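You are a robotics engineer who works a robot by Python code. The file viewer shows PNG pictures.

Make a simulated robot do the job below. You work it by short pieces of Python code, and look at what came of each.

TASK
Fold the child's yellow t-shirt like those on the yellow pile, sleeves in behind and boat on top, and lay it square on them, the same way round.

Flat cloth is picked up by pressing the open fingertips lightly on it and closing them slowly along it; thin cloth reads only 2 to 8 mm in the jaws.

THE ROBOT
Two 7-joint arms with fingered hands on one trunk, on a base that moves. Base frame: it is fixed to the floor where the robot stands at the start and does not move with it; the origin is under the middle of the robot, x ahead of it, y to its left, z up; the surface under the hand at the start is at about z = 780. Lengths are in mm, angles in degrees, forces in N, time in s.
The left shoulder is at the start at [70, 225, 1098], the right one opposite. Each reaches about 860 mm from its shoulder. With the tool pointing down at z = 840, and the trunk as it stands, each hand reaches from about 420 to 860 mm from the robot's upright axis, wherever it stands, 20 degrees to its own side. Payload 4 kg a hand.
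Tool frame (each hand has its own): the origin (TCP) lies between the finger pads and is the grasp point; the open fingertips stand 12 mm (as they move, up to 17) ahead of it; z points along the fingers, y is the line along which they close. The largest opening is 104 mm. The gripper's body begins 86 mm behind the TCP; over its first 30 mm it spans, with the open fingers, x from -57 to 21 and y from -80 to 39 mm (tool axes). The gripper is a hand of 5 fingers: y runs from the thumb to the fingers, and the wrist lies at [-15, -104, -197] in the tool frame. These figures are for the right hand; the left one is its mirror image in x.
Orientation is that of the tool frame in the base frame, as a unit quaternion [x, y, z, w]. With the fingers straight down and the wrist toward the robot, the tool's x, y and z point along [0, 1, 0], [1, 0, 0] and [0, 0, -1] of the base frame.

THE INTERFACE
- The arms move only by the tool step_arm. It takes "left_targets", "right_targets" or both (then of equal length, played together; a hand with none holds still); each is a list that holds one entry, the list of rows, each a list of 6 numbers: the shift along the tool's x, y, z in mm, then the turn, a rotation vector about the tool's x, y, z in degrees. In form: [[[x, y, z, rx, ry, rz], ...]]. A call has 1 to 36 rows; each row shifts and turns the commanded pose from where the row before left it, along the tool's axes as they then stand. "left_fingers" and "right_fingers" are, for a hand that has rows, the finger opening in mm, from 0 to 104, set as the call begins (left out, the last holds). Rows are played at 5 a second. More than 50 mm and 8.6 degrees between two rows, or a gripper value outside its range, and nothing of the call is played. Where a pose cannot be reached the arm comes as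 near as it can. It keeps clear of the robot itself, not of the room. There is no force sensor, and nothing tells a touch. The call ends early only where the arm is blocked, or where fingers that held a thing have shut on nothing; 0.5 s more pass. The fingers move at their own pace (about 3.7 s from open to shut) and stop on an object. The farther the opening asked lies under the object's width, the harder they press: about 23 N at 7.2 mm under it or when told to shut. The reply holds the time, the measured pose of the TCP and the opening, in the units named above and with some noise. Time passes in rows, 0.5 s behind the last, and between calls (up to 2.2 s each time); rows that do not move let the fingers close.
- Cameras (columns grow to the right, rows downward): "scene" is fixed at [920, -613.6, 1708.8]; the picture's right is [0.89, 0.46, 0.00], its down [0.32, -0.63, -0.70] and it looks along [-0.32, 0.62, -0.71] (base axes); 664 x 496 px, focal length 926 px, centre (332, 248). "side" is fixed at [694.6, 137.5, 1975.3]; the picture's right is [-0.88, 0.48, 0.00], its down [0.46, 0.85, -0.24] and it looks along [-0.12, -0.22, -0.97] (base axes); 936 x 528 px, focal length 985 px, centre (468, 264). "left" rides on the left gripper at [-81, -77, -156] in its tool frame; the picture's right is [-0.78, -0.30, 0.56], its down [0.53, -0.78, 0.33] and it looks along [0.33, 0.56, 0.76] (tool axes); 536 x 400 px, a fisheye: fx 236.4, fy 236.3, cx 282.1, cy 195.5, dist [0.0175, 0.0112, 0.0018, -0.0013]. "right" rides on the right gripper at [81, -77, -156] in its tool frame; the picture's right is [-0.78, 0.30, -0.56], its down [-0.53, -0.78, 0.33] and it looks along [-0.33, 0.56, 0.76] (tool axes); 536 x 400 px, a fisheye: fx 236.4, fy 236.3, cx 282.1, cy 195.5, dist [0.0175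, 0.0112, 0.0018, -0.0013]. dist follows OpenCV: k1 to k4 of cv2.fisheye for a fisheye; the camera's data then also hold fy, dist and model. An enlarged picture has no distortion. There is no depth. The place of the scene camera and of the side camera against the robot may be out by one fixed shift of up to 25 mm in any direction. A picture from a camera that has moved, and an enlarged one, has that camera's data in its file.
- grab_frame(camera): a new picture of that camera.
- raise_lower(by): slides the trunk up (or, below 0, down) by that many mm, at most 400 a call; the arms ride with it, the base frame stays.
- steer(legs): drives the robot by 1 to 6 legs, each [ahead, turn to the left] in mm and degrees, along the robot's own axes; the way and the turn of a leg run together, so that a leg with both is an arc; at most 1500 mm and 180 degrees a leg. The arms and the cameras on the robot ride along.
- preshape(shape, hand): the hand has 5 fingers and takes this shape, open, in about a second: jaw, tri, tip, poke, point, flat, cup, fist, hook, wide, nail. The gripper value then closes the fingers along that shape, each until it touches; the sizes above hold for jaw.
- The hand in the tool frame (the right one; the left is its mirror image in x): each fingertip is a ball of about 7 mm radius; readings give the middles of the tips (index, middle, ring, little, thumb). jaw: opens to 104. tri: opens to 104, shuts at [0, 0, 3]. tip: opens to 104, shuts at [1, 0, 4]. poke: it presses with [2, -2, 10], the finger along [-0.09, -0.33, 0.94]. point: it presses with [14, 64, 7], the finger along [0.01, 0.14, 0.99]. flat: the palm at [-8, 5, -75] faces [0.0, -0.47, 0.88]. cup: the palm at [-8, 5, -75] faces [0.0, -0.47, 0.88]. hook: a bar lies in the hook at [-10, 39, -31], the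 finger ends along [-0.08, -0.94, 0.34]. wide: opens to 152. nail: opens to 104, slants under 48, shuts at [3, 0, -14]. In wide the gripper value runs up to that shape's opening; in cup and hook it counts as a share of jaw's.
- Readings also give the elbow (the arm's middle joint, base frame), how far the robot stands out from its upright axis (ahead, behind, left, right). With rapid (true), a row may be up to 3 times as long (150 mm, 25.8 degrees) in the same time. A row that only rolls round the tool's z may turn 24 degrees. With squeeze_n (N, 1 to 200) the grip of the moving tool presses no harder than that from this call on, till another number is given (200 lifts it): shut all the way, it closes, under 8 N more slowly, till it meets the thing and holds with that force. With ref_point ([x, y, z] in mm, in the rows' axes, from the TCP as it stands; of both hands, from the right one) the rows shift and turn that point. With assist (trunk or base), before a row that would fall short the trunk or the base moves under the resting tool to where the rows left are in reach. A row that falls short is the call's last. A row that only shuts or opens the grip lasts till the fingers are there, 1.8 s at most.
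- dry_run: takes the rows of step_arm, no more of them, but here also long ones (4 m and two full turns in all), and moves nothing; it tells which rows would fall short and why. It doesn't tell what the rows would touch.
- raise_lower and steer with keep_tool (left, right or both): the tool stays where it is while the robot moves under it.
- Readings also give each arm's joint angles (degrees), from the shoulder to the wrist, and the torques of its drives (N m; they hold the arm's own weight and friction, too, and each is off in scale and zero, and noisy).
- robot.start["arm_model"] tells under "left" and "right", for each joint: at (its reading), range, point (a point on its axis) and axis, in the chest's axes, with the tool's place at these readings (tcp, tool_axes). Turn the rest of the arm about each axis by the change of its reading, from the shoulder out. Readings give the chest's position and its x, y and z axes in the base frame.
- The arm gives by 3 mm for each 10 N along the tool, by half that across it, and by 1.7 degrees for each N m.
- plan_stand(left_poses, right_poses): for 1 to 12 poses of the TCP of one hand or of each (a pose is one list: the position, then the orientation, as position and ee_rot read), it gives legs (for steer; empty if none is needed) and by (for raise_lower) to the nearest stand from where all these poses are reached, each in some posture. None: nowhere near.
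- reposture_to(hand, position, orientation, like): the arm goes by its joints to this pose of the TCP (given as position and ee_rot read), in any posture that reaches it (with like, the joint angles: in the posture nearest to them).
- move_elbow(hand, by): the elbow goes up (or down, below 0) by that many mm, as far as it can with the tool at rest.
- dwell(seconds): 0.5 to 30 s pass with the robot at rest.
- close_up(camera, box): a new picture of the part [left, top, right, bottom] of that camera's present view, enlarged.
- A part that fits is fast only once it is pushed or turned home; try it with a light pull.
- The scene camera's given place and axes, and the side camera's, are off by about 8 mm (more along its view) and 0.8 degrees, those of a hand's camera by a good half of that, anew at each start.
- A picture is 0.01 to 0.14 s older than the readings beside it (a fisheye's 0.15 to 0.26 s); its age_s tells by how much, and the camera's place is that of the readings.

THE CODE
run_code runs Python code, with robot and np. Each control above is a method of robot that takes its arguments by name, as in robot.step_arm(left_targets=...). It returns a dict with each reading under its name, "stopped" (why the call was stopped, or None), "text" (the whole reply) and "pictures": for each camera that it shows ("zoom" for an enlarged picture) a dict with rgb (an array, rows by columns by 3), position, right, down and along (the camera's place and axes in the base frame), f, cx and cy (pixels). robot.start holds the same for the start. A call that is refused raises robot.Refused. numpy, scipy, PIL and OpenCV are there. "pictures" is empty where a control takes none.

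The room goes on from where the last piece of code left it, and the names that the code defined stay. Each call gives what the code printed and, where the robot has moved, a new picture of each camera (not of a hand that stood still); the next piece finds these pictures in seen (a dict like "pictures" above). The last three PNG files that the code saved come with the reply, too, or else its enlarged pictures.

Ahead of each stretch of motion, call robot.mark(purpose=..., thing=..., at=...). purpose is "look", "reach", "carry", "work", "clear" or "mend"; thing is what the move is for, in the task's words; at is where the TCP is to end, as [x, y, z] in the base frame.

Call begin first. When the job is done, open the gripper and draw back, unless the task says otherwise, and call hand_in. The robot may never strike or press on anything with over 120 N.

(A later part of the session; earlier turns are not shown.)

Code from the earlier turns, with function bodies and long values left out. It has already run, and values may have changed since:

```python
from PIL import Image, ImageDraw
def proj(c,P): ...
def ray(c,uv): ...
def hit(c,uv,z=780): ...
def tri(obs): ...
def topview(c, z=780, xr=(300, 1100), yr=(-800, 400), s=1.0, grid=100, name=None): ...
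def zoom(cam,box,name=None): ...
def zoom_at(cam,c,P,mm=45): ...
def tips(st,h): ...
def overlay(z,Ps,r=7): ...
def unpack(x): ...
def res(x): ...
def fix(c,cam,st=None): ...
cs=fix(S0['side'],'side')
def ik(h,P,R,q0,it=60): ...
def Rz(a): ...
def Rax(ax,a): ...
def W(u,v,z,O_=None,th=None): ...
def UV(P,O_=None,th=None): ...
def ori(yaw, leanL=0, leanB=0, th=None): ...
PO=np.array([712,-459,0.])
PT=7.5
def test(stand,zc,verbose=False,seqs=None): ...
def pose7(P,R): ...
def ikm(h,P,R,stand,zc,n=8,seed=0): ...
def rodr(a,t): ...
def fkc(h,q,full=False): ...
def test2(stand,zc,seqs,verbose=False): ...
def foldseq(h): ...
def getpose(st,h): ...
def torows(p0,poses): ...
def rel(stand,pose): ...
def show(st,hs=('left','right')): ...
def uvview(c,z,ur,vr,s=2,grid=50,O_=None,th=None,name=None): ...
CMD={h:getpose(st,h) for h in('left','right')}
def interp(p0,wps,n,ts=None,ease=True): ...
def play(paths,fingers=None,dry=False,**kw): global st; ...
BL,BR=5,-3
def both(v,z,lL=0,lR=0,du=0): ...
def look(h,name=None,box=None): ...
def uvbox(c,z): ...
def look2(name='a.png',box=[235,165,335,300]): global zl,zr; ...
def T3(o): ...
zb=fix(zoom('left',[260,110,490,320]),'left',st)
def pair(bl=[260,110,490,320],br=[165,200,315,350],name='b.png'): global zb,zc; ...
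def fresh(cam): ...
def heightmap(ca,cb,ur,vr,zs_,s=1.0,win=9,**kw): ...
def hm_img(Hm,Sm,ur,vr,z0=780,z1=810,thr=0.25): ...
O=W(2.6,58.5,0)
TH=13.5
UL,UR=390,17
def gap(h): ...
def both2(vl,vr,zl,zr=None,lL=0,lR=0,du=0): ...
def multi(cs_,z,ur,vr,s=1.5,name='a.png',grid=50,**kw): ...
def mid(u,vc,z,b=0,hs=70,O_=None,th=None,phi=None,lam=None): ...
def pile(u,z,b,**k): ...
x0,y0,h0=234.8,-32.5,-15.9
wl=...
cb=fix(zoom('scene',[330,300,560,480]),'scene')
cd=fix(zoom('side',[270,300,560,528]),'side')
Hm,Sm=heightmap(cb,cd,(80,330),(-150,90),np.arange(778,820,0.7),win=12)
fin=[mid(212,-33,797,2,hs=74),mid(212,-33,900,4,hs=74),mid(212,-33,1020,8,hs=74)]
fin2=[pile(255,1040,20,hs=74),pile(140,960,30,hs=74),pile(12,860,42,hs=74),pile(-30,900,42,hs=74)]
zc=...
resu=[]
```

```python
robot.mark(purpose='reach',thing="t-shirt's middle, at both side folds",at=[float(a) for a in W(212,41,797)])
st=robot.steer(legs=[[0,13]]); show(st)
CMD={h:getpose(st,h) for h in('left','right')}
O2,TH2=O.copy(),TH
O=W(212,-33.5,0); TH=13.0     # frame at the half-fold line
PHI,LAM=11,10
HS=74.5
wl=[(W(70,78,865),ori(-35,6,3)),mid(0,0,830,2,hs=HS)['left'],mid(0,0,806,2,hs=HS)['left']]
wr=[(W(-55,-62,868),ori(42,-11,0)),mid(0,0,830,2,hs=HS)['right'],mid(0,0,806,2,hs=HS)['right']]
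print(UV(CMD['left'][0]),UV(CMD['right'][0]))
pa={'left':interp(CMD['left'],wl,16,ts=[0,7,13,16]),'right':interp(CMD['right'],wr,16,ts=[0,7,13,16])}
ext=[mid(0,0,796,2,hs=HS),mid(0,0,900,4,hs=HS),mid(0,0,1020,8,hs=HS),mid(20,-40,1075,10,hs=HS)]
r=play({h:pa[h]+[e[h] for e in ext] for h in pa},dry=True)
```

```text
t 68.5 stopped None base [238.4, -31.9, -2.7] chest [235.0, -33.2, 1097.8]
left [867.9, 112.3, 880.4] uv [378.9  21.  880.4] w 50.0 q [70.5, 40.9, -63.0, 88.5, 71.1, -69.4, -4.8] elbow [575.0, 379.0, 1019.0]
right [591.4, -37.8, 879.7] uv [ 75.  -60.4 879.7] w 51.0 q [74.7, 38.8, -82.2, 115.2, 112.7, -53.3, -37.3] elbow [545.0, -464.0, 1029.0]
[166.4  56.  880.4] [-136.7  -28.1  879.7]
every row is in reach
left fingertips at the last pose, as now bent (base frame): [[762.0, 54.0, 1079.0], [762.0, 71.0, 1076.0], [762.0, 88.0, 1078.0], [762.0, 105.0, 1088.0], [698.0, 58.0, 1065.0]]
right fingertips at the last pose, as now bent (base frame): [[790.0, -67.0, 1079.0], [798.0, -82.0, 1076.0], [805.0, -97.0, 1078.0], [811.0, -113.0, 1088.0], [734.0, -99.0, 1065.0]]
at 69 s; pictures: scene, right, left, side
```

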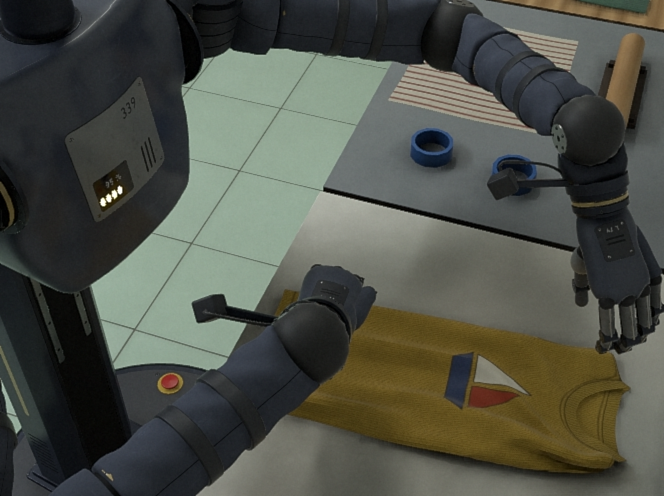

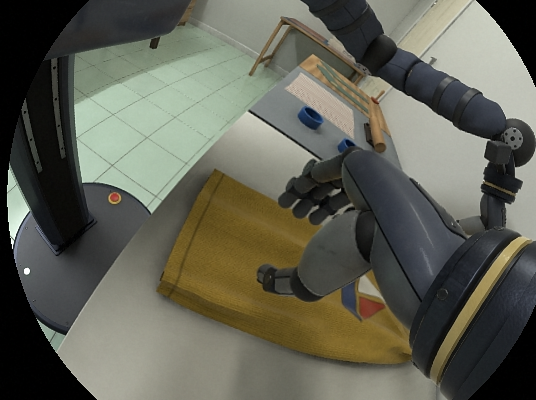

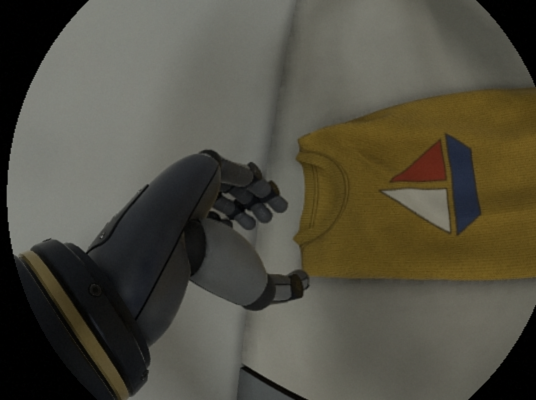

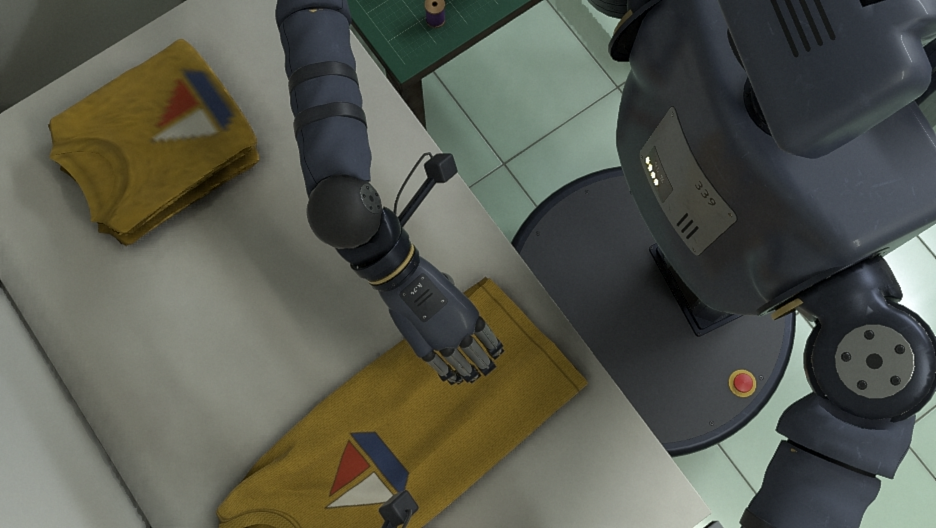

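```python
def campts(h,pose):
    s=1 if h=='right' else -1
    P,R=pose; pts=[(s*87,-86,-168),(s*55,-90,-165),(s*20,-95,-165),(-s*15,-104,-197),(0,-20,-100),(0,-50,-140)]
    return P+np.array(pts)@R.T
rad=np.array([25,10,10,48,45,45])
def clear(pl,pr):
    a=campts('left',pl);b=campts('right',pr); d=np.linalg.norm(a[:,None]-b[None],axis=2)-rad[:,None]-rad[None]; return d.min()
print([round(clear(a,b)) for a,b in zip(pa['left'],pa['right'])])
cN={k:fix(seen[k],k,st) for k in seen}
multi([cN['left'],cN['side'],cN['scene']],793,(-240,250),(-130,130),s=2,name='c.png',grid=25)
```

```text
[153, 145, 136, 128, 120, 115, 111, 107, 93, 63, 40, 23, 21, 21, 21, 21]
at 69 s; pictures: c.png
```

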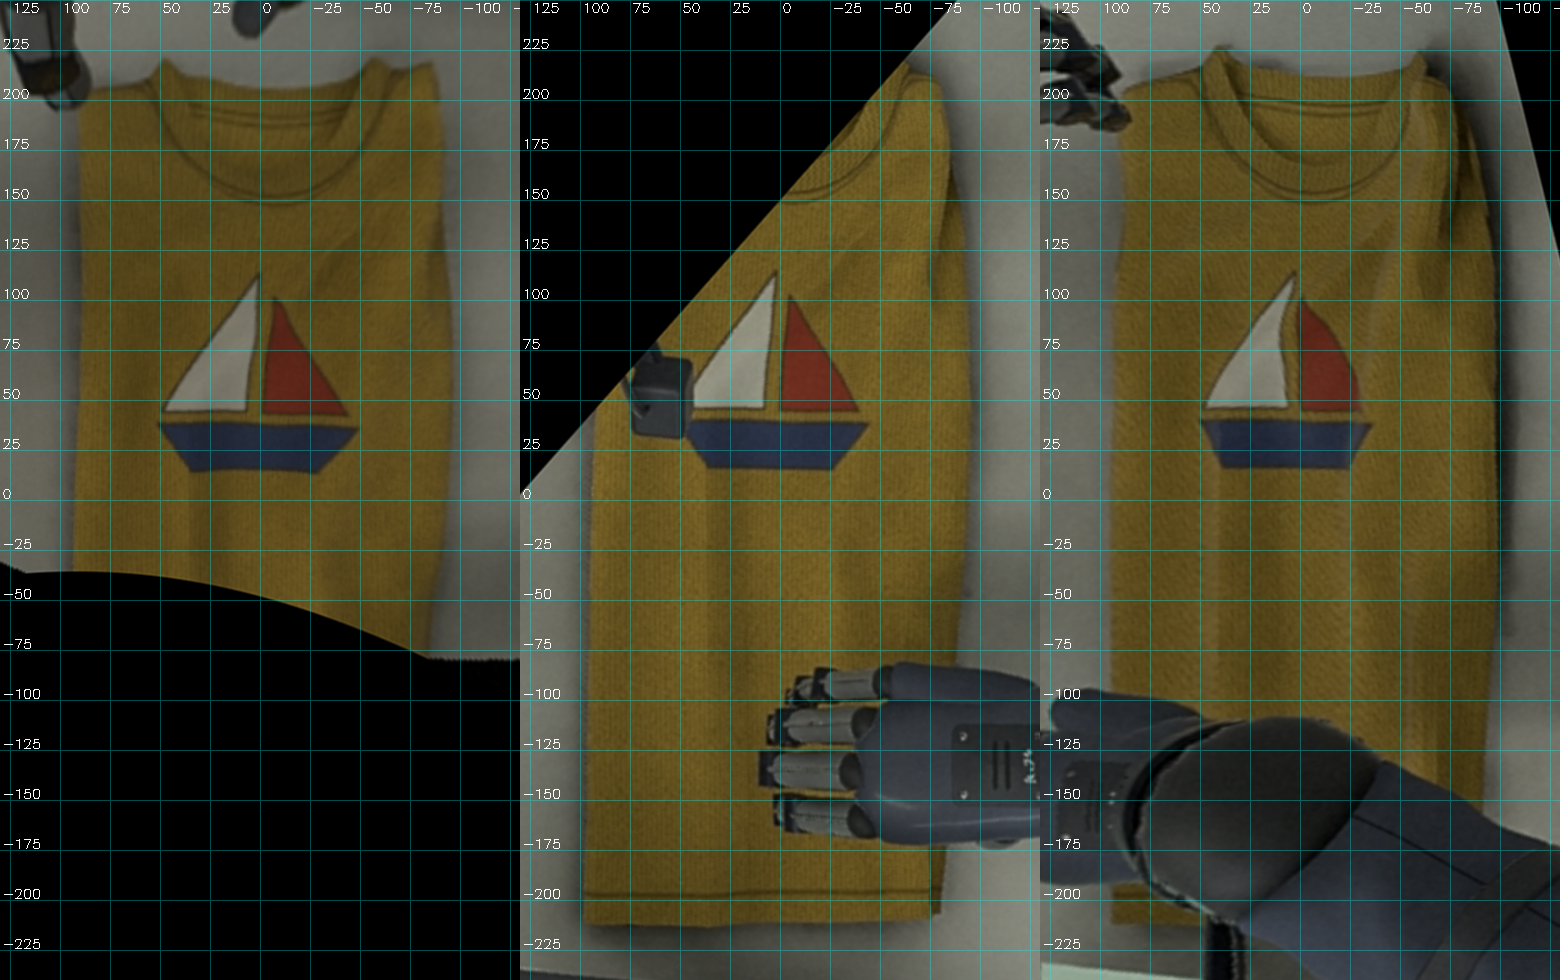

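```python
U0=-2
wl=[(W(70,78,865),ori(-35,6,3)),mid(U0,0,828,2,hs=HS)['left'],mid(U0,0,796.5,2,hs=HS)['left']]
wr=[(W(-55,-62,868),ori(42,-11,0)),mid(U0,0,828,2,hs=HS)['right'],mid(U0,0,796.5,2,hs=HS)['right']]
robot.mark(purpose='reach',thing="t-shirt's middle, at both side folds",at=[float(a) for a in wl[-1][0]])
play({'left':interp(CMD['left'],wl,18,ts=[0,7,13,18]),'right':interp(CMD['right'],wr,18,ts=[0,7,13,18])})
print(st['left_fingertips'],st['right_fingertips'])
look2('a.png',[215,155,355,315])
```

```text
t 72.6 stopped None chest [234.6, -32.5, 1097.1]
left uvz [ -2.4  74.8 796.9] err [-0.4  0.3  0.4] rot [ 0.  -0.2  0.3] w 49.8 elbow [484.0, 429.0, 944.0] 
   tips z [789.2 785.9 787.9 796.5 784. ] tq [13.07, 3.68, 4.58, 1.87, -0.55, 0.21, -0.06]
right uvz [ -1.9 -73.8 797.2] err [0.1 0.7 0.7] rot [-0.  -0.1 -0. ] w 50.6 elbow [557.0, -439.0, 1007.0] 
   tips z [789.5 786.8 788.1 797.5 785.2] tq [13.24, 1.14, 8.06, 1.44, -0.37, 0.6, 0.17]
["left joints allow a turn about the tool's z of: [250.0, -90.0]", "right joints allow a turn about the tool's z of: [120.0, -30.0]"]
[[-5.5, 31.6, 3.8], [10.3, 31.9, 4.5], [28.2, 32.7, -0.5], [42.6, 35.2, -11.5], [-0.1, -31.7, 3.8]] [[6.0, 32.0, 3.9], [-10.3, 32.6, 4.0], [-27.0, 33.0, -0.1], [-42.8, 34.3, -12.1], [-0.2, -32.9, 2.8]]
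at 73 s; pictures: scene, right, left, side, a.png
```

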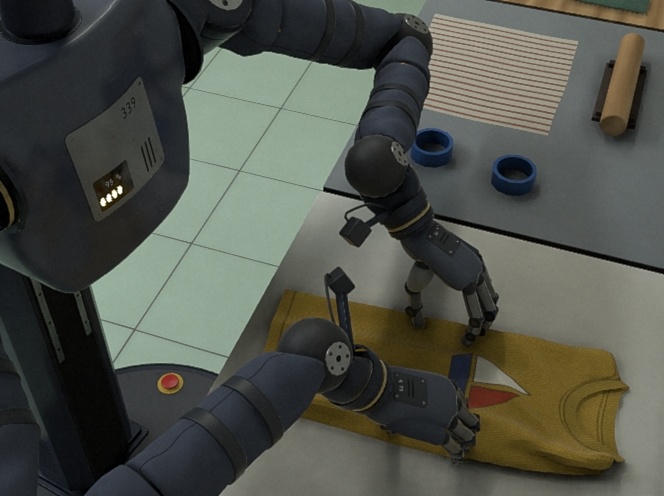

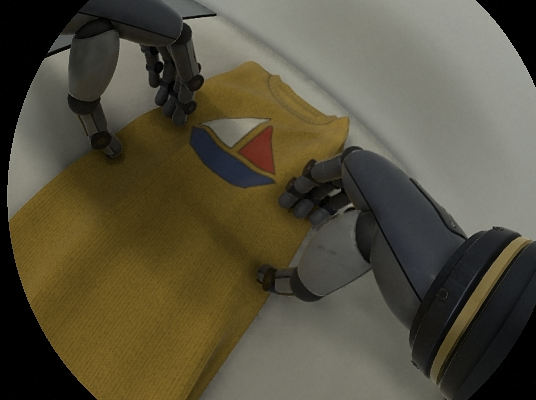

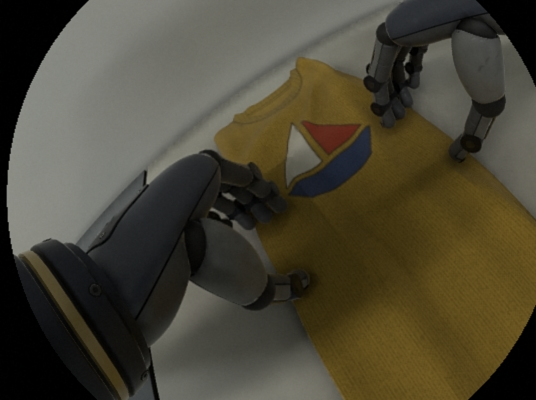

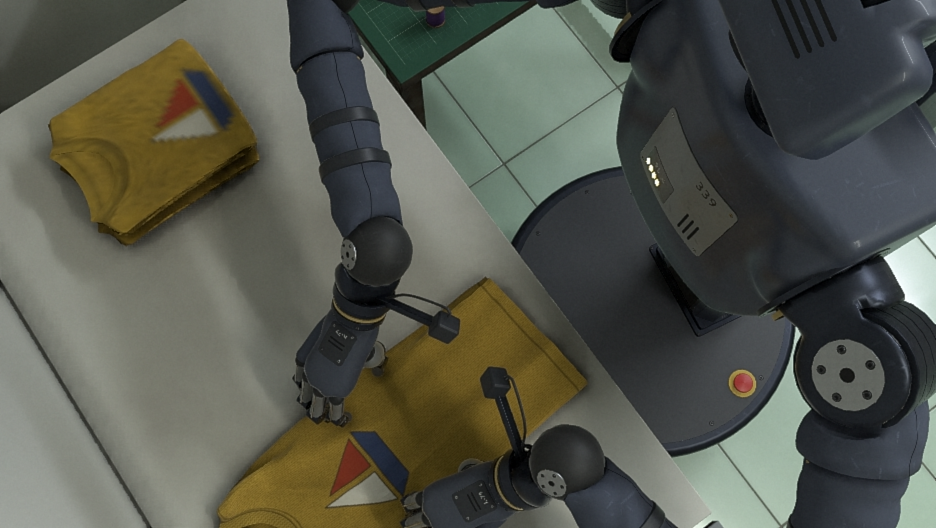

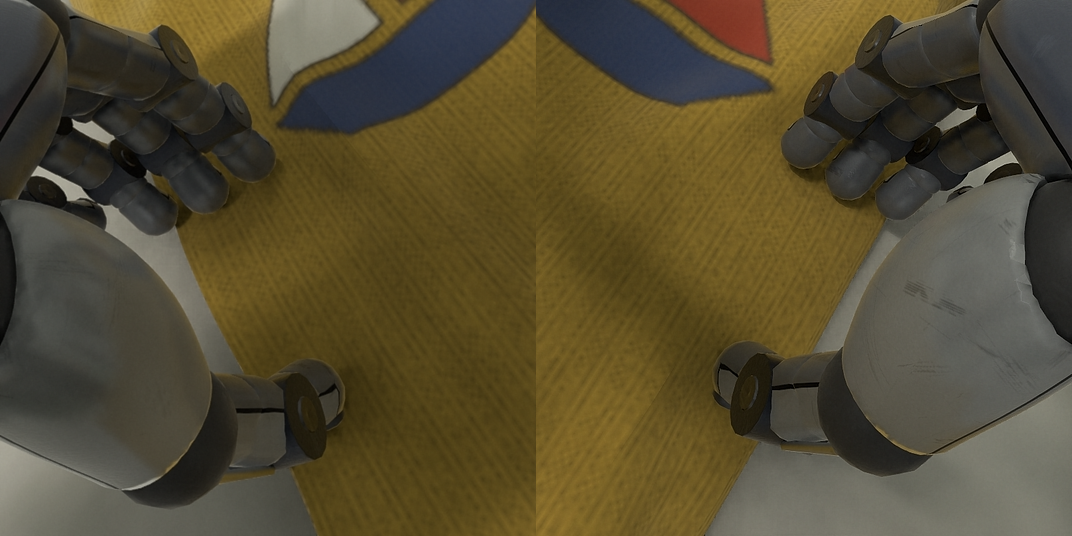

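```python
tg=mid(U0,0,795.0,0.5,hs=HS)
robot.mark(purpose='reach',thing="t-shirt's middle, at both side folds",at=[float(a) for a in tg['left'][0]])
play({h:[tg[h]]*10 for h in tg},0)
print(st['left_fingertips'],st['right_fingertips'],gap('left'),gap('right'))
look2('a.png',[235,190,335,290])
pair([350,70,480,200],[90,70,220,200],'b.png')
```

```text
t 75.1 stopped None chest [233.9, -32.5, 1097.0]
left uvz [ -1.8  74.3 797. ] err [ 0.2 -0.2  2. ] rot [-0.2 -0.2  0.3] w 0.0 elbow [485.0, 429.0, 945.0] 
   tips z [786.4 783.2 784.3 794.8 785.4] tq [11.46, 4.13, 4.22, 1.6, -0.65, 0.08, -0.03]
right uvz [ -2.9 -73.6 797.3] err [-0.9  0.9  2.3] rot [-0.   0.1 -0. ] w 0.0 elbow [558.0, -438.0, 1009.0] 
   tips z [786.7 784.4 786.3 795.2 785.9] tq [11.93, 1.37, 7.36, 1.03, -0.39, 0.43, 0.21]
["left joints allow a turn about the tool's z of: [250.0, -90.0]", "right joints allow a turn about the tool's z of: [130.0, -30.0]"]
[[-6.0, 5.7, 5.0], [11.2, 5.9, 5.2], [28.6, -0.3, 0.8], [42.4, 1.7, -12.2], [0.4, -11.7, 4.1]] [[6.4, 3.9, 4.9], [-10.8, 4.8, 4.3], [-26.7, -0.6, -0.6], [-43.0, 1.6, -12.3], [1.2, -12.8, 4.1]] [18.6 20.7] [17.5 21.3]
at 76 s; pictures: scene, right, left, side, a.png, b.png
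```

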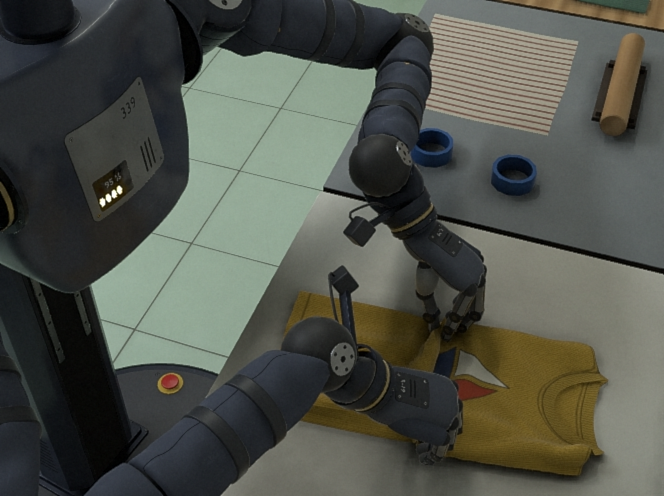

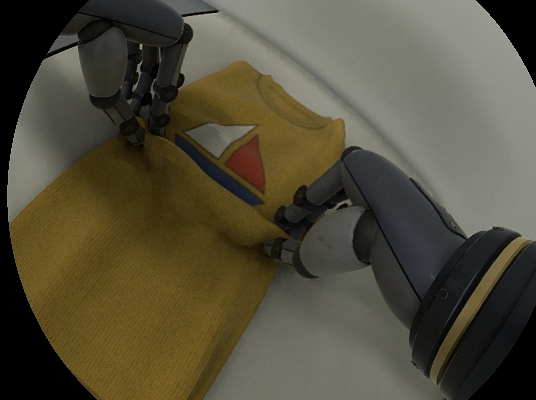

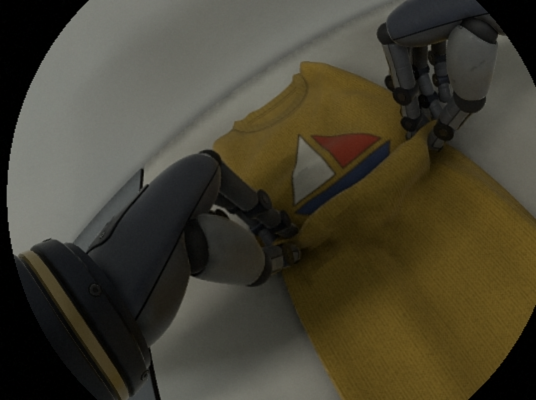

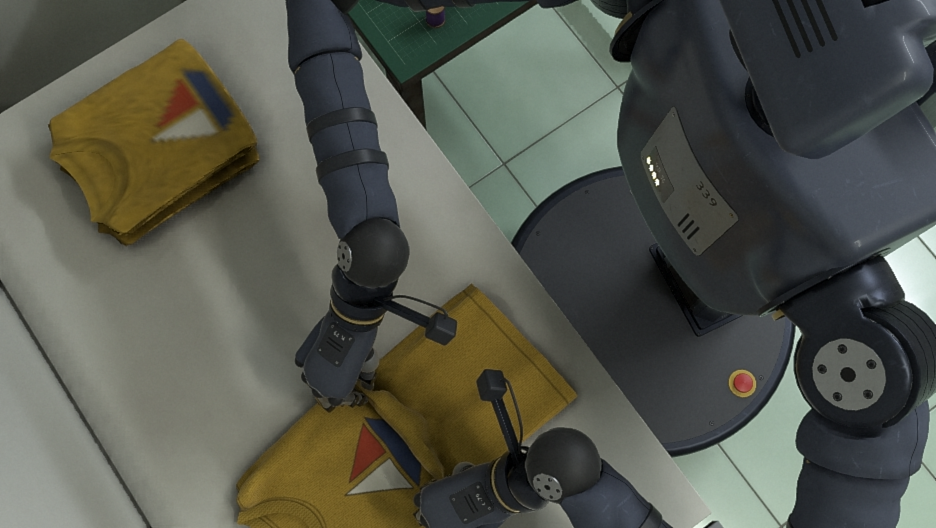

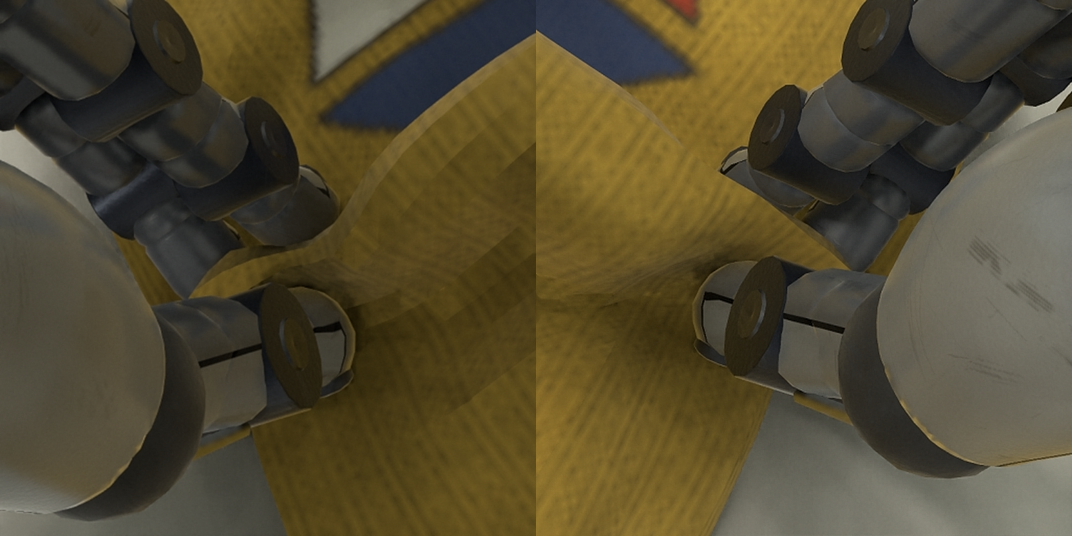

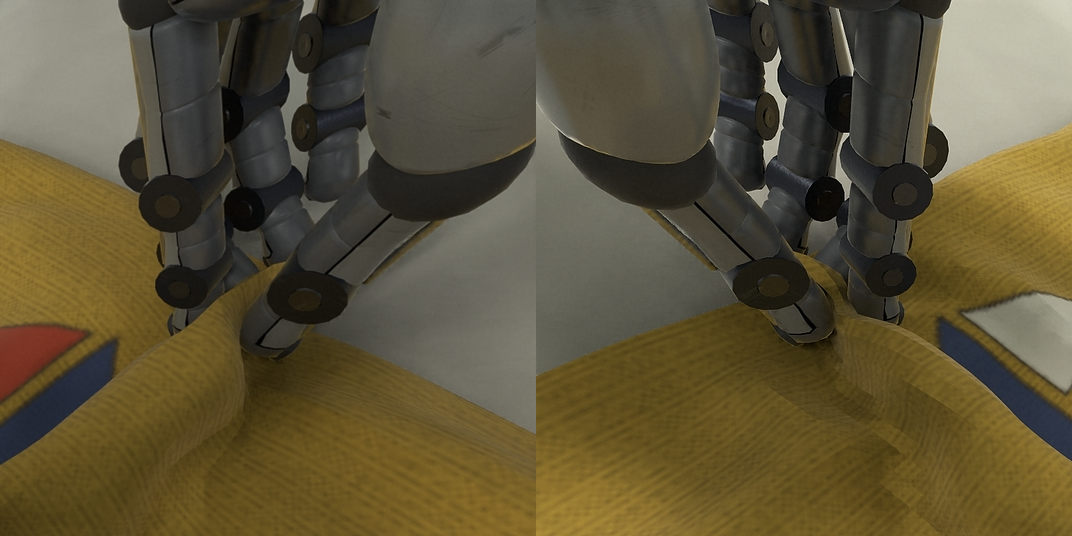

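```python
robot.mark(purpose='work',thing="t-shirt, folded in half",at=[float(a) for a in W(U0,HS,1030)])
w=[mid(U0,0,815,0.5,hs=HS-0.5),mid(U0,0,890,2,hs=HS-0.5)]
play({h:interp(CMD[h],[p[h] for p in w],9) for h in('left','right')})
print(gap('left'),gap('right'))
za=fix(zoom('scene',[280,270,620,496],'a.png'),'scene')
```

```text
t 77.7 stopped None chest [234.8, -32.7, 1097.2]
left uvz [ -1.9  74.4 890. ] err [0.1 0.4 0. ] rot [-0.   0.3  0.1] w 0.0 elbow [517.0, 423.0, 978.0] 
   tips z [879.4 878.4 877.7 888.4 878.7] tq [15.21, 2.58, 5.4, 1.02, -1.07, 0.27, -0.03]
right uvz [ -2.1 -73.2 890.3] err [-0.1  0.8  0.3] rot [-0.2  0.2  0.1] w 0.0 elbow [567.0, -442.0, 1057.0] 
   tips z [879.5 878.1 879.4 888.3 878.8] tq [14.01, 0.41, 8.98, 0.05, -0.53, 0.77, 0.24]
["left joints allow a turn about the tool's z of: [250.0, -80.0]", "right joints allow a turn about the tool's z of: [120.0, -210.0]"]
[17.9 20.4] [16.1 21.1]
at 78 s; pictures: scene, right, left, side, a.png
```

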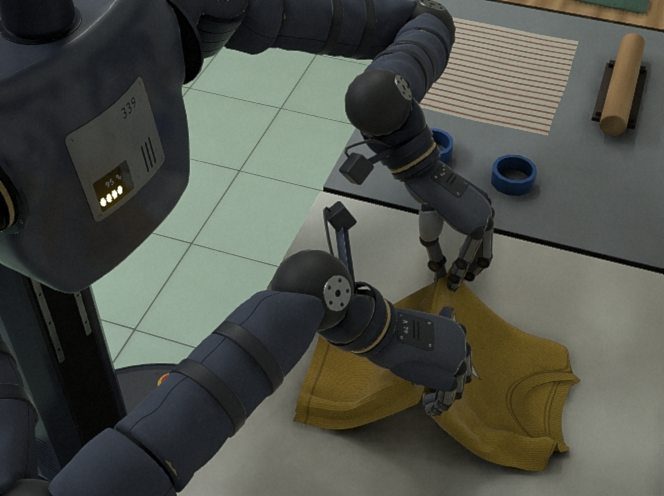

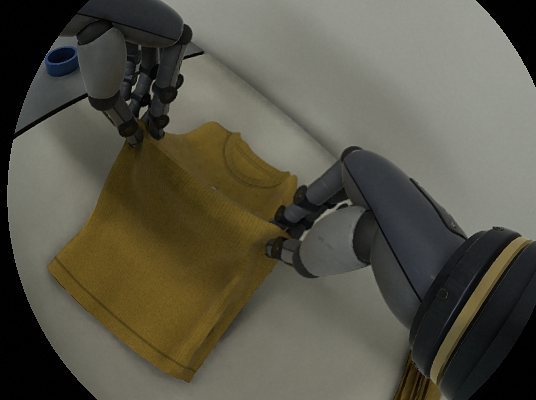

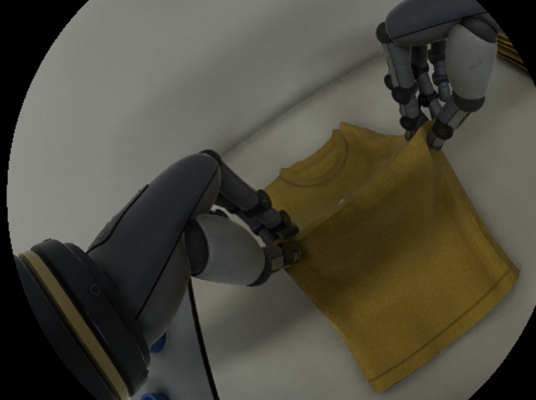

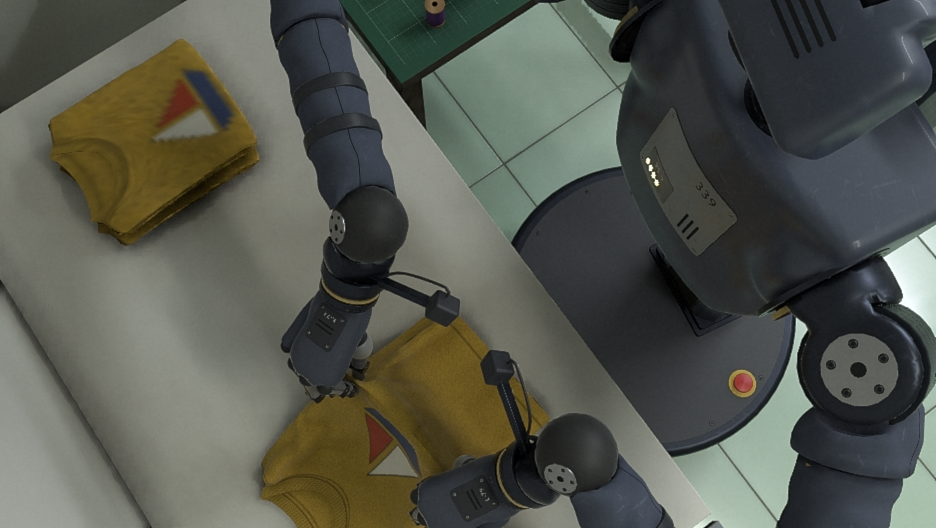

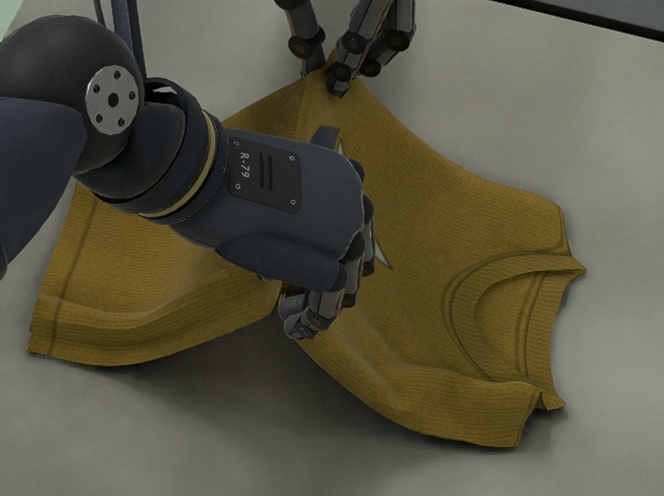

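```python
za=fix(zoom('scene',[470,390,590,485],'a.png'),'scene')
zd=fix(zoom('side',[240,390,380,528],'c.png'),'side')
pair([290,100,410,200],[215,115,315,215],'b.png')
```

```text
at 78 s; pictures: a.png, c.png, b.png
```

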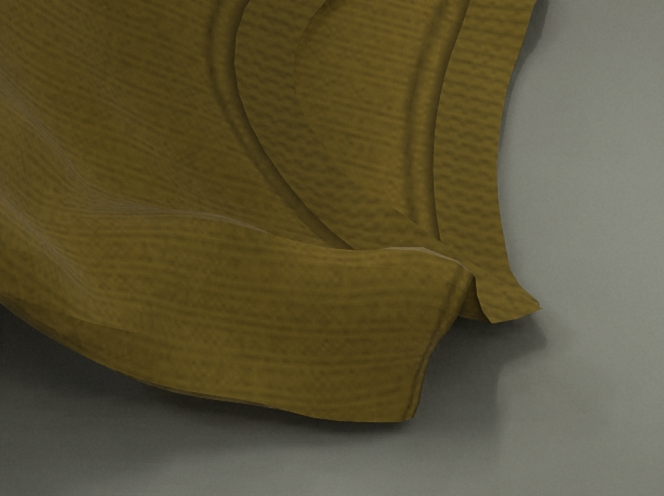

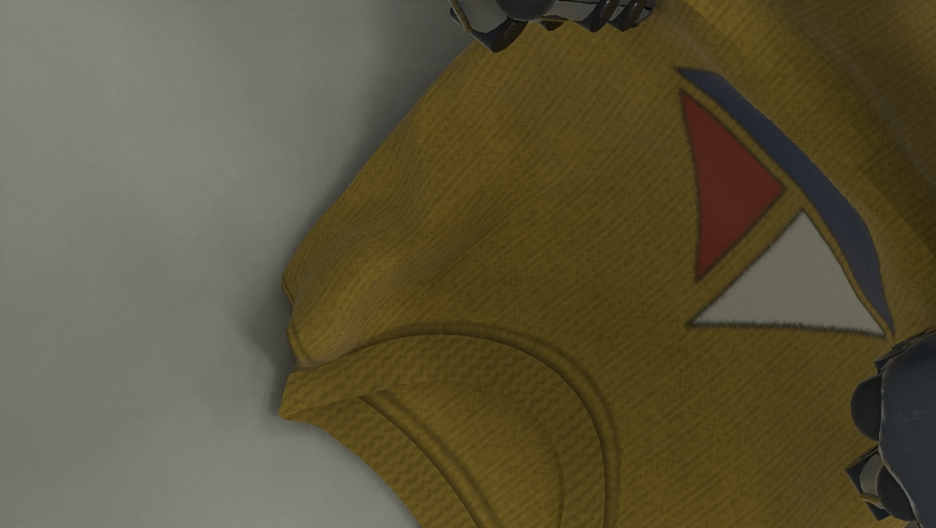

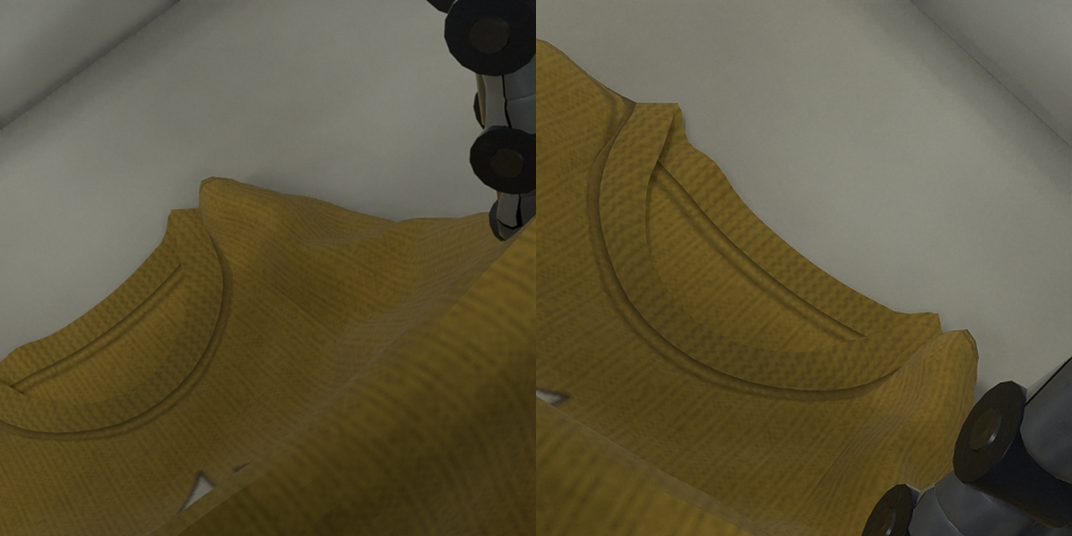

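```python
robot.mark(purpose='work',thing="t-shirt, folded in half",at=[float(a) for a in W(20,HS-25,1066)])
w=[mid(U0,0,1000,6,hs=HS-0.5),mid(20,-25,1066,10,hs=HS-0.5)]
play({h:interp(CMD[h],[p[h] for p in w],13) for h in('left','right')})
print(gap('left'),gap('right'))
za=fix(zoom('scene',[330,200,664,496],'a.png'),'scene')
```

```text
t 80.7 stopped None chest [235.1, -32.7, 1098.5]
left uvz [  20.    48.3 1066.2] err [-0.  -0.7  0.2] rot [ 0.1  0.2 -0.1] w 0.0 elbow [579.0, 388.0, 1100.0] 
   tips z [1056.3 1053.9 1054.6 1065.8 1053.8] tq [17.52, 0.42, 5.6, -1.16, -1.21, 0.28, -0.02]
right uvz [  20.1  -98.8 1065.7] err [ 0.1  0.2 -0.3] rot [0.2 0.1 0.1] w 0.0 elbow [561.0, -450.0, 1140.0] 
   tips z [1056.5 1054.6 1055.5 1065.1 1052.7] tq [14.31, 0.7, 9.14, -1.58, -0.66, 0.93, 0.28]
["left joints allow a turn about the tool's z of: [240.0, -130.0]", "right joints allow a turn about the tool's z of: [160.0, -190.0]"]
[17.3 19.9] [17.9 21.1]
at 81 s; pictures: scene, right, left, side, a.png
```

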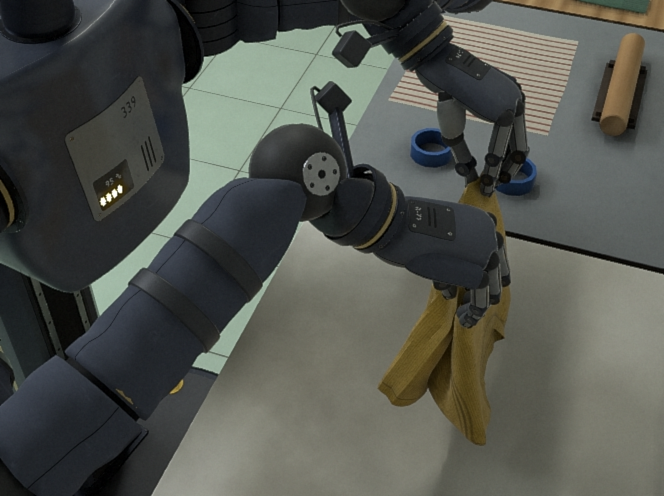

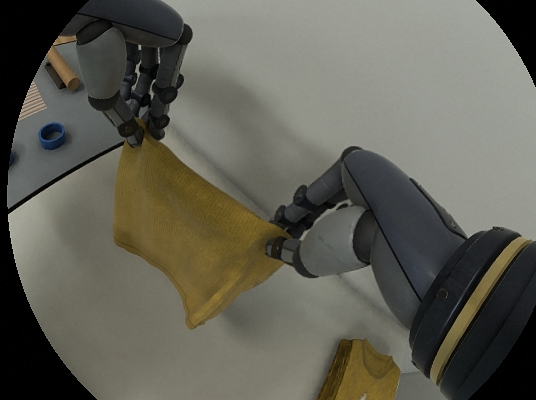

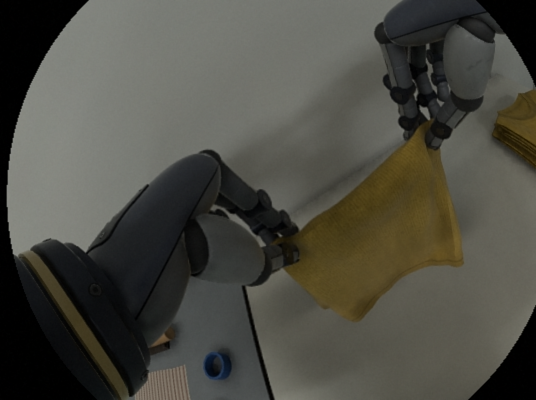

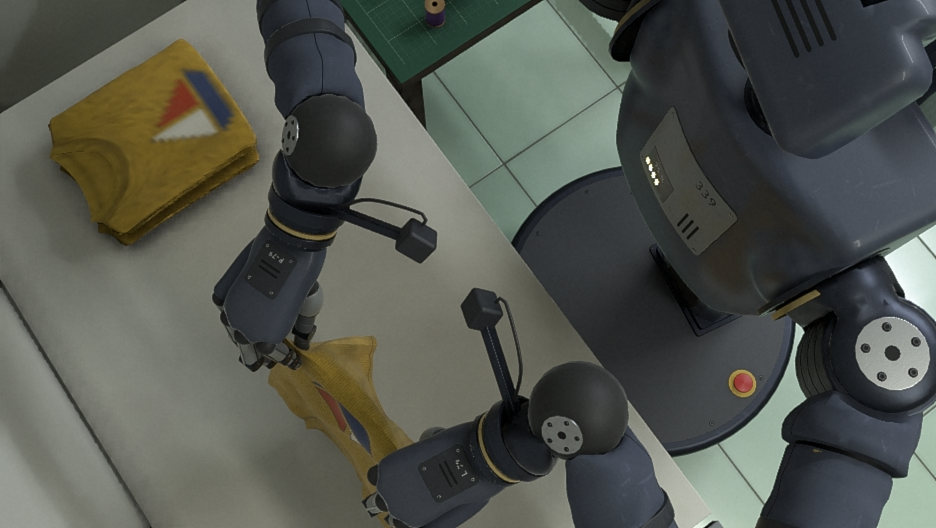

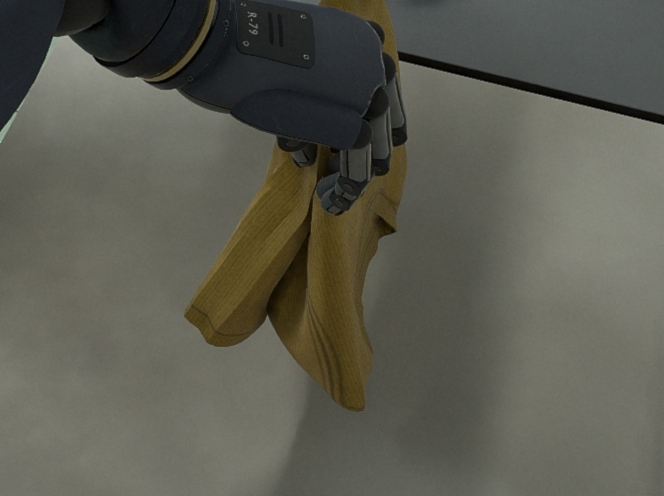

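```python
za=fix(zoom('scene',[360,280,540,460],'a.png'),'scene')
zd=fix(zoom('side',[240,320,460,528],'c.png'),'side')
pair([270,120,480,330],[100,125,310,335],'b.png')
```

```text
at 82 s; pictures: a.png, c.png, b.png
```

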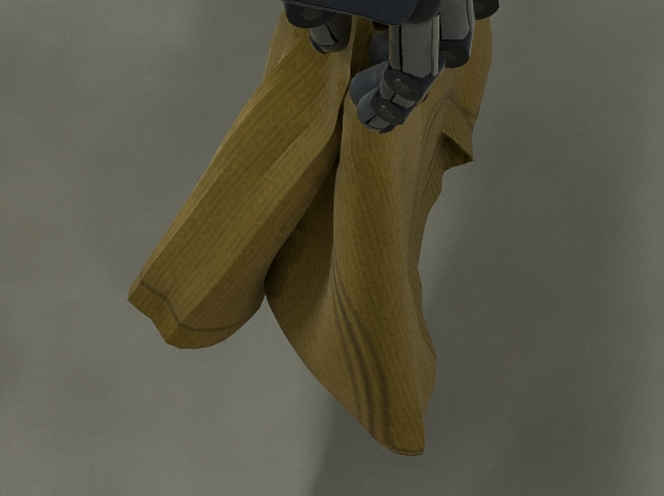

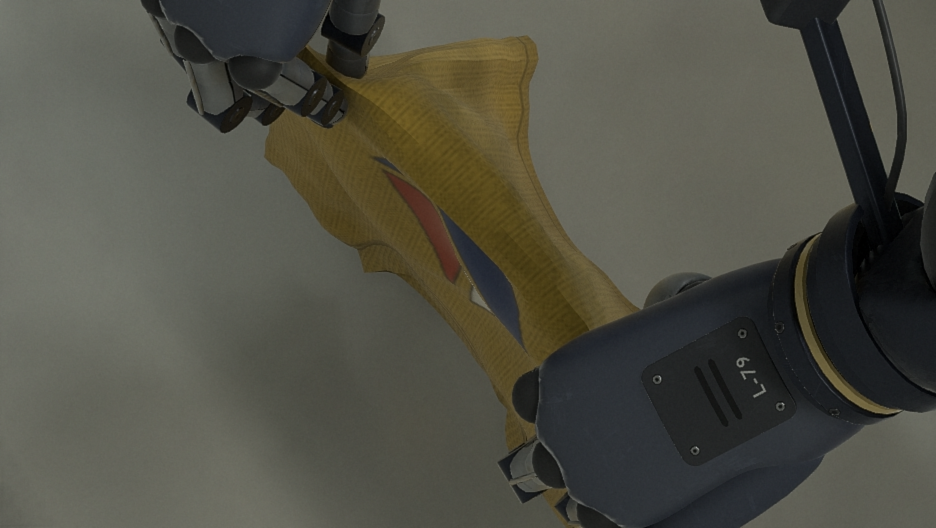

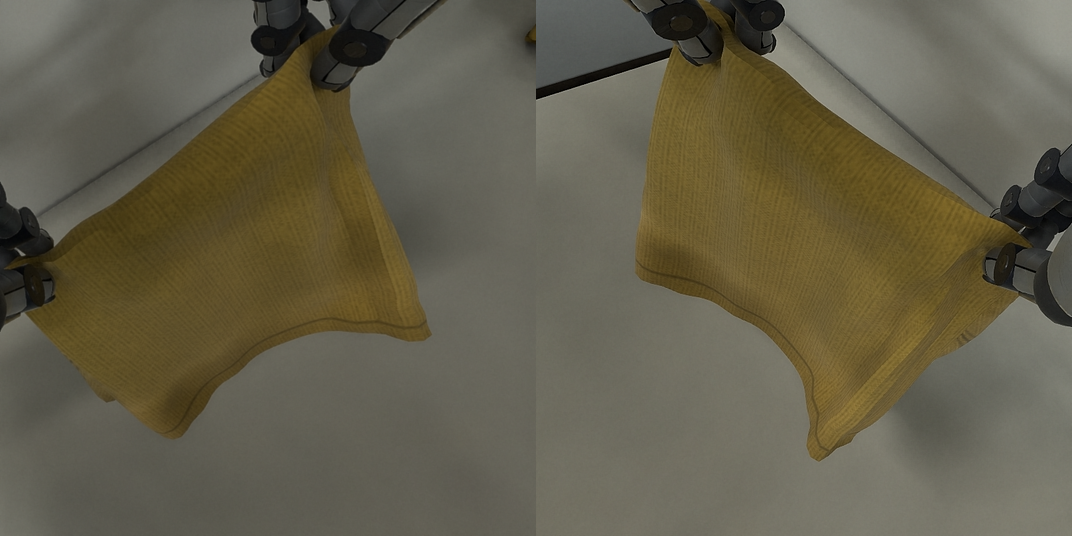

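```python
print('hem R corner',T3([(za,(128,299)),(zd,(535,50)),(zb,(428,338)),(zc,(818-536,460))]))
print('hem L corner',T3([(zb,(176,438)),(zc,(640-536,279))]))
print('hem middle',T3([(zb,(275,345)),(zc,(765-536,332))]))
print('collar tip R',T3([(za,(473,160)),(zd,(365,271))]), T3([(za,(437,360)),(zd,(365,271))]))
print('shoulder R',T3([(za,(415,455)),(zd,(266,150))]))
for z in (860,880): print(z,UV(hit(za,(473,160),z)),UV(hit(za,(265,290),z)),UV(hit(zb,(105,401),z)))
```

```text
hem R corner (array([-53.7, -95.3, 883.5]), [0.6, 3.8, 1.5, 2.7])
hem L corner (array([-21.7,  63.7, 854.9]), [0.1, 0.1])
hem middle (array([-20.7, -26.6, 907.8]), [0.5, 0.5])
collar tip R (array([ 61.8, -54.4, 955. ]), [2.8, 2.8]) (array([ 65.7, -72. , 851.7]), [0.2, 0.2])
shoulder R (array([  62.7, -135.9,  880.6]), [0.3, 0.3])
860 [ 67.8  24.6 860. ] [ -5.  -61.1 860. ] [ 23.5  96.4 860. ]
880 [ 67.1   8.  880. ] [ -3.9 -75.6 880. ] [ 16.7  91.5 880. ]
at 82 s; pictures: none, as the robot has not moved
```

```python
HS2=74
fin2=[pile(230,1068,22,hs=HS2),pile(282,1045,30,hs=HS2),pile(282,1002,32,hs=HS2),pile(190,998,33,hs=HS2),pile(100,935,37,hs=HS2),pile(14,866,42,hs=HS2)]
x0,y0,h0=235,-32.7,-2.7
resu=[]
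for L in(70,90,110,130):
    for dh in(-17,-21,-25,-29):
        a=np.radians(h0+dh/2); s_=(x0+L*np.cos(a),y0+L*np.sin(a),h0+dh)
        for zc in(1098,1170):
            o=test2(s_,zc,{h:[p[h] for p in fin2] for h in('left','right')}); resu.append((min(min(v) for v in o.values()),L,dh,zc,np.round(s_),o))
resu.sort(key=lambda r:-r[0])
for r in resu[:8]: print(r)
resu=[]
for x in(280,310):
    for y in(-80,-110):
        for hd in(-19,-25):
            o=test2((x,y,hd),1098,{h:[p[h] for p in fin2] for h in('left','right')}); resu.append((min(min(v) for v in o.values()),x,y,hd,o))
resu.sort(key=lambda r:-r[0])
for r in resu[:8]: print(r)
print('wall in pile frame',UV(hit(cs,(0,281)),PO,PT),UV(hit(cs,(150,527)),PO,PT))
```

```text
(8, 70, -21, 1170, array([303., -49., -24.]), {'left': [26, 27, 26, 20, 12, 8], 'right': [43, 23, 23, 58, 53, 45]})
(7, 90, -21, 1170, array([323., -53., -24.]), {'left': [23, 28, 28, 16, 9, 7], 'right': [51, 38, 38, 61, 52, 44]})
(7, 90, -25, 1170, array([322., -56., -28.]), {'left': [21, 26, 28, 13, 7, 10], 'right': [43, 27, 28, 54, 55, 45]})
(6, 70, -21, 1098, array([303., -49., -24.]), {'left': [25, 27, 27, 18, 6, 7], 'right': [38, 19, 26, 58, 57, 44]})
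(6, 110, -21, 1170, array([342., -58., -24.]), {'left': [21, 25, 27, 13, 7, 6], 'right': [55, 47, 47, 65, 51, 44]})
(5, 110, -25, 1170, array([341., -62., -28.]), {'left': [19, 23, 24, 10, 5, 9], 'right': [48, 39, 39, 58, 54, 45]})
(5, 110, -29, 1170, array([340., -65., -32.]), {'left': [17, 20, 21, 7, 5, 12], 'right': [40, 31, 31, 51, 57, 46]})
(5, 130, -21, 1170, array([362., -62., -24.]), {'left': [19, 22, 23, 9, 5, 5], 'right': [59, 52, 52, 61, 49, 46]})
(10, 280, -80, -19, {'left': [24, 24, 25, 22, 10, 10], 'right': [45, 31, 35, 63, 53, 44]})
(8, 280, -110, -19, {'left': [28, 30, 30, 20, 8, 11], 'right': [50, 40, 43, 63, 48, 39]})
(5, 310, -80, -19, {'left': [25, 25, 26, 18, 5, 7], 'right': [53, 47, 50, 65, 47, 40]})
(4, 280, -110, -25, {'left': [24, 30, 31, 16, 4, 12], 'right': [38, 20, 27, 52, 54, 44]})
(3, 310, -110, -19, {'left': [25, 29, 30, 16, 3, 11], 'right': [55, 49, 51, 60, 43, 35]})
(1, 310, -80, -25, {'left': [23, 27, 27, 14, 1, 10], 'right': [45, 34, 38, 58, 52, 44]})
(-8, 280, -80, -25, {'left': [26, 31, 32, 18, 6, 10], 'right': [31, -8, 5, 52, 59, 48]})
(-22, 310, -110, -25, {'left': [22, 25, 26, 12, -22, 13], 'right': [45, 38, 39, 58, 48, 39]})
wall in pile frame [356.5  24.7 780. ] [360.1 384.4 780. ]
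at 82 s; pictures: none, as the robot has not moved
```

```python
robot.mark(purpose='carry',thing="folded t-shirt, to the yellow pile",at=[float(a) for a in pile(14,866,42,hs=HS2)['left'][0]])
st=robot.steer(legs=[[70,-20]]); show(st); print(gap('left'),gap('right'))
CMD={h:getpose(st,h) for h in('left','right')}
print(np.linalg.norm(CMD['left'][0]-CMD['right'][0]),UV((CMD['left'][0]+CMD['right'][0])/2,PO,PT))
r=play({h:[p[h] for p in fin2+[pile(-25,895,42,hs=HS2),pile(-50,950,35,hs=HS2+25)]] for h in('left','right')},dry=True)
```

```text
t 84.1 stopped None base [300.8, -45.1, -22.7] chest [303.3, -47.6, 1098.5]
left [801.6, -117.8, 1065.9] uv [  50.1 -153.3 1065.9] w 0.0 q [87.7, 43.4, -57.5, 129.3, 58.6, -102.8, 78.7] elbow [770.0, 231.0, 1099.0]
right [783.5, -264.0, 1066.2] uv [  -0.4 -291.7 1066.2] w 0.0 q [97.5, 35.4, -73.5, 112.1, 69.8, -70.7, 55.3] elbow [467.0, -552.0, 1141.0]
[16.1 20.5] [18.6 19.6]
147.31646208078715 [ 114.9  255.3 1066. ]
left hand would fall short: row 7, 8 (row 7: the arm would meet the robot's body; short by 33.0 mm and 0.0 degrees; no clear posture reaches the last pose from here; it does with the base -100.0 mm ahead and 0.0 to the left; it does with the tool turned by [2.0, 15.0, 0.0] degrees about the base axes; with assist the robot looks for a place from which the rows are in reach)
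left fingertips at the last pose, as now bent (base frame): [[657.0, -377.0, 950.0], [659.0, -360.0, 949.0], [654.0, -342.0, 949.0], [650.0, -326.0, 960.0], [644.0, -370.0, 941.0]]
right fingertips at the last pose, as now bent (base frame): [[680.0, -556.0, 950.0], [686.0, -573.0, 950.0], [685.0, -591.0, 949.0], [687.0, -608.0, 960.0], [669.0, -568.0, 940.0]]
at 84 s; pictures: scene, right, left, side
```

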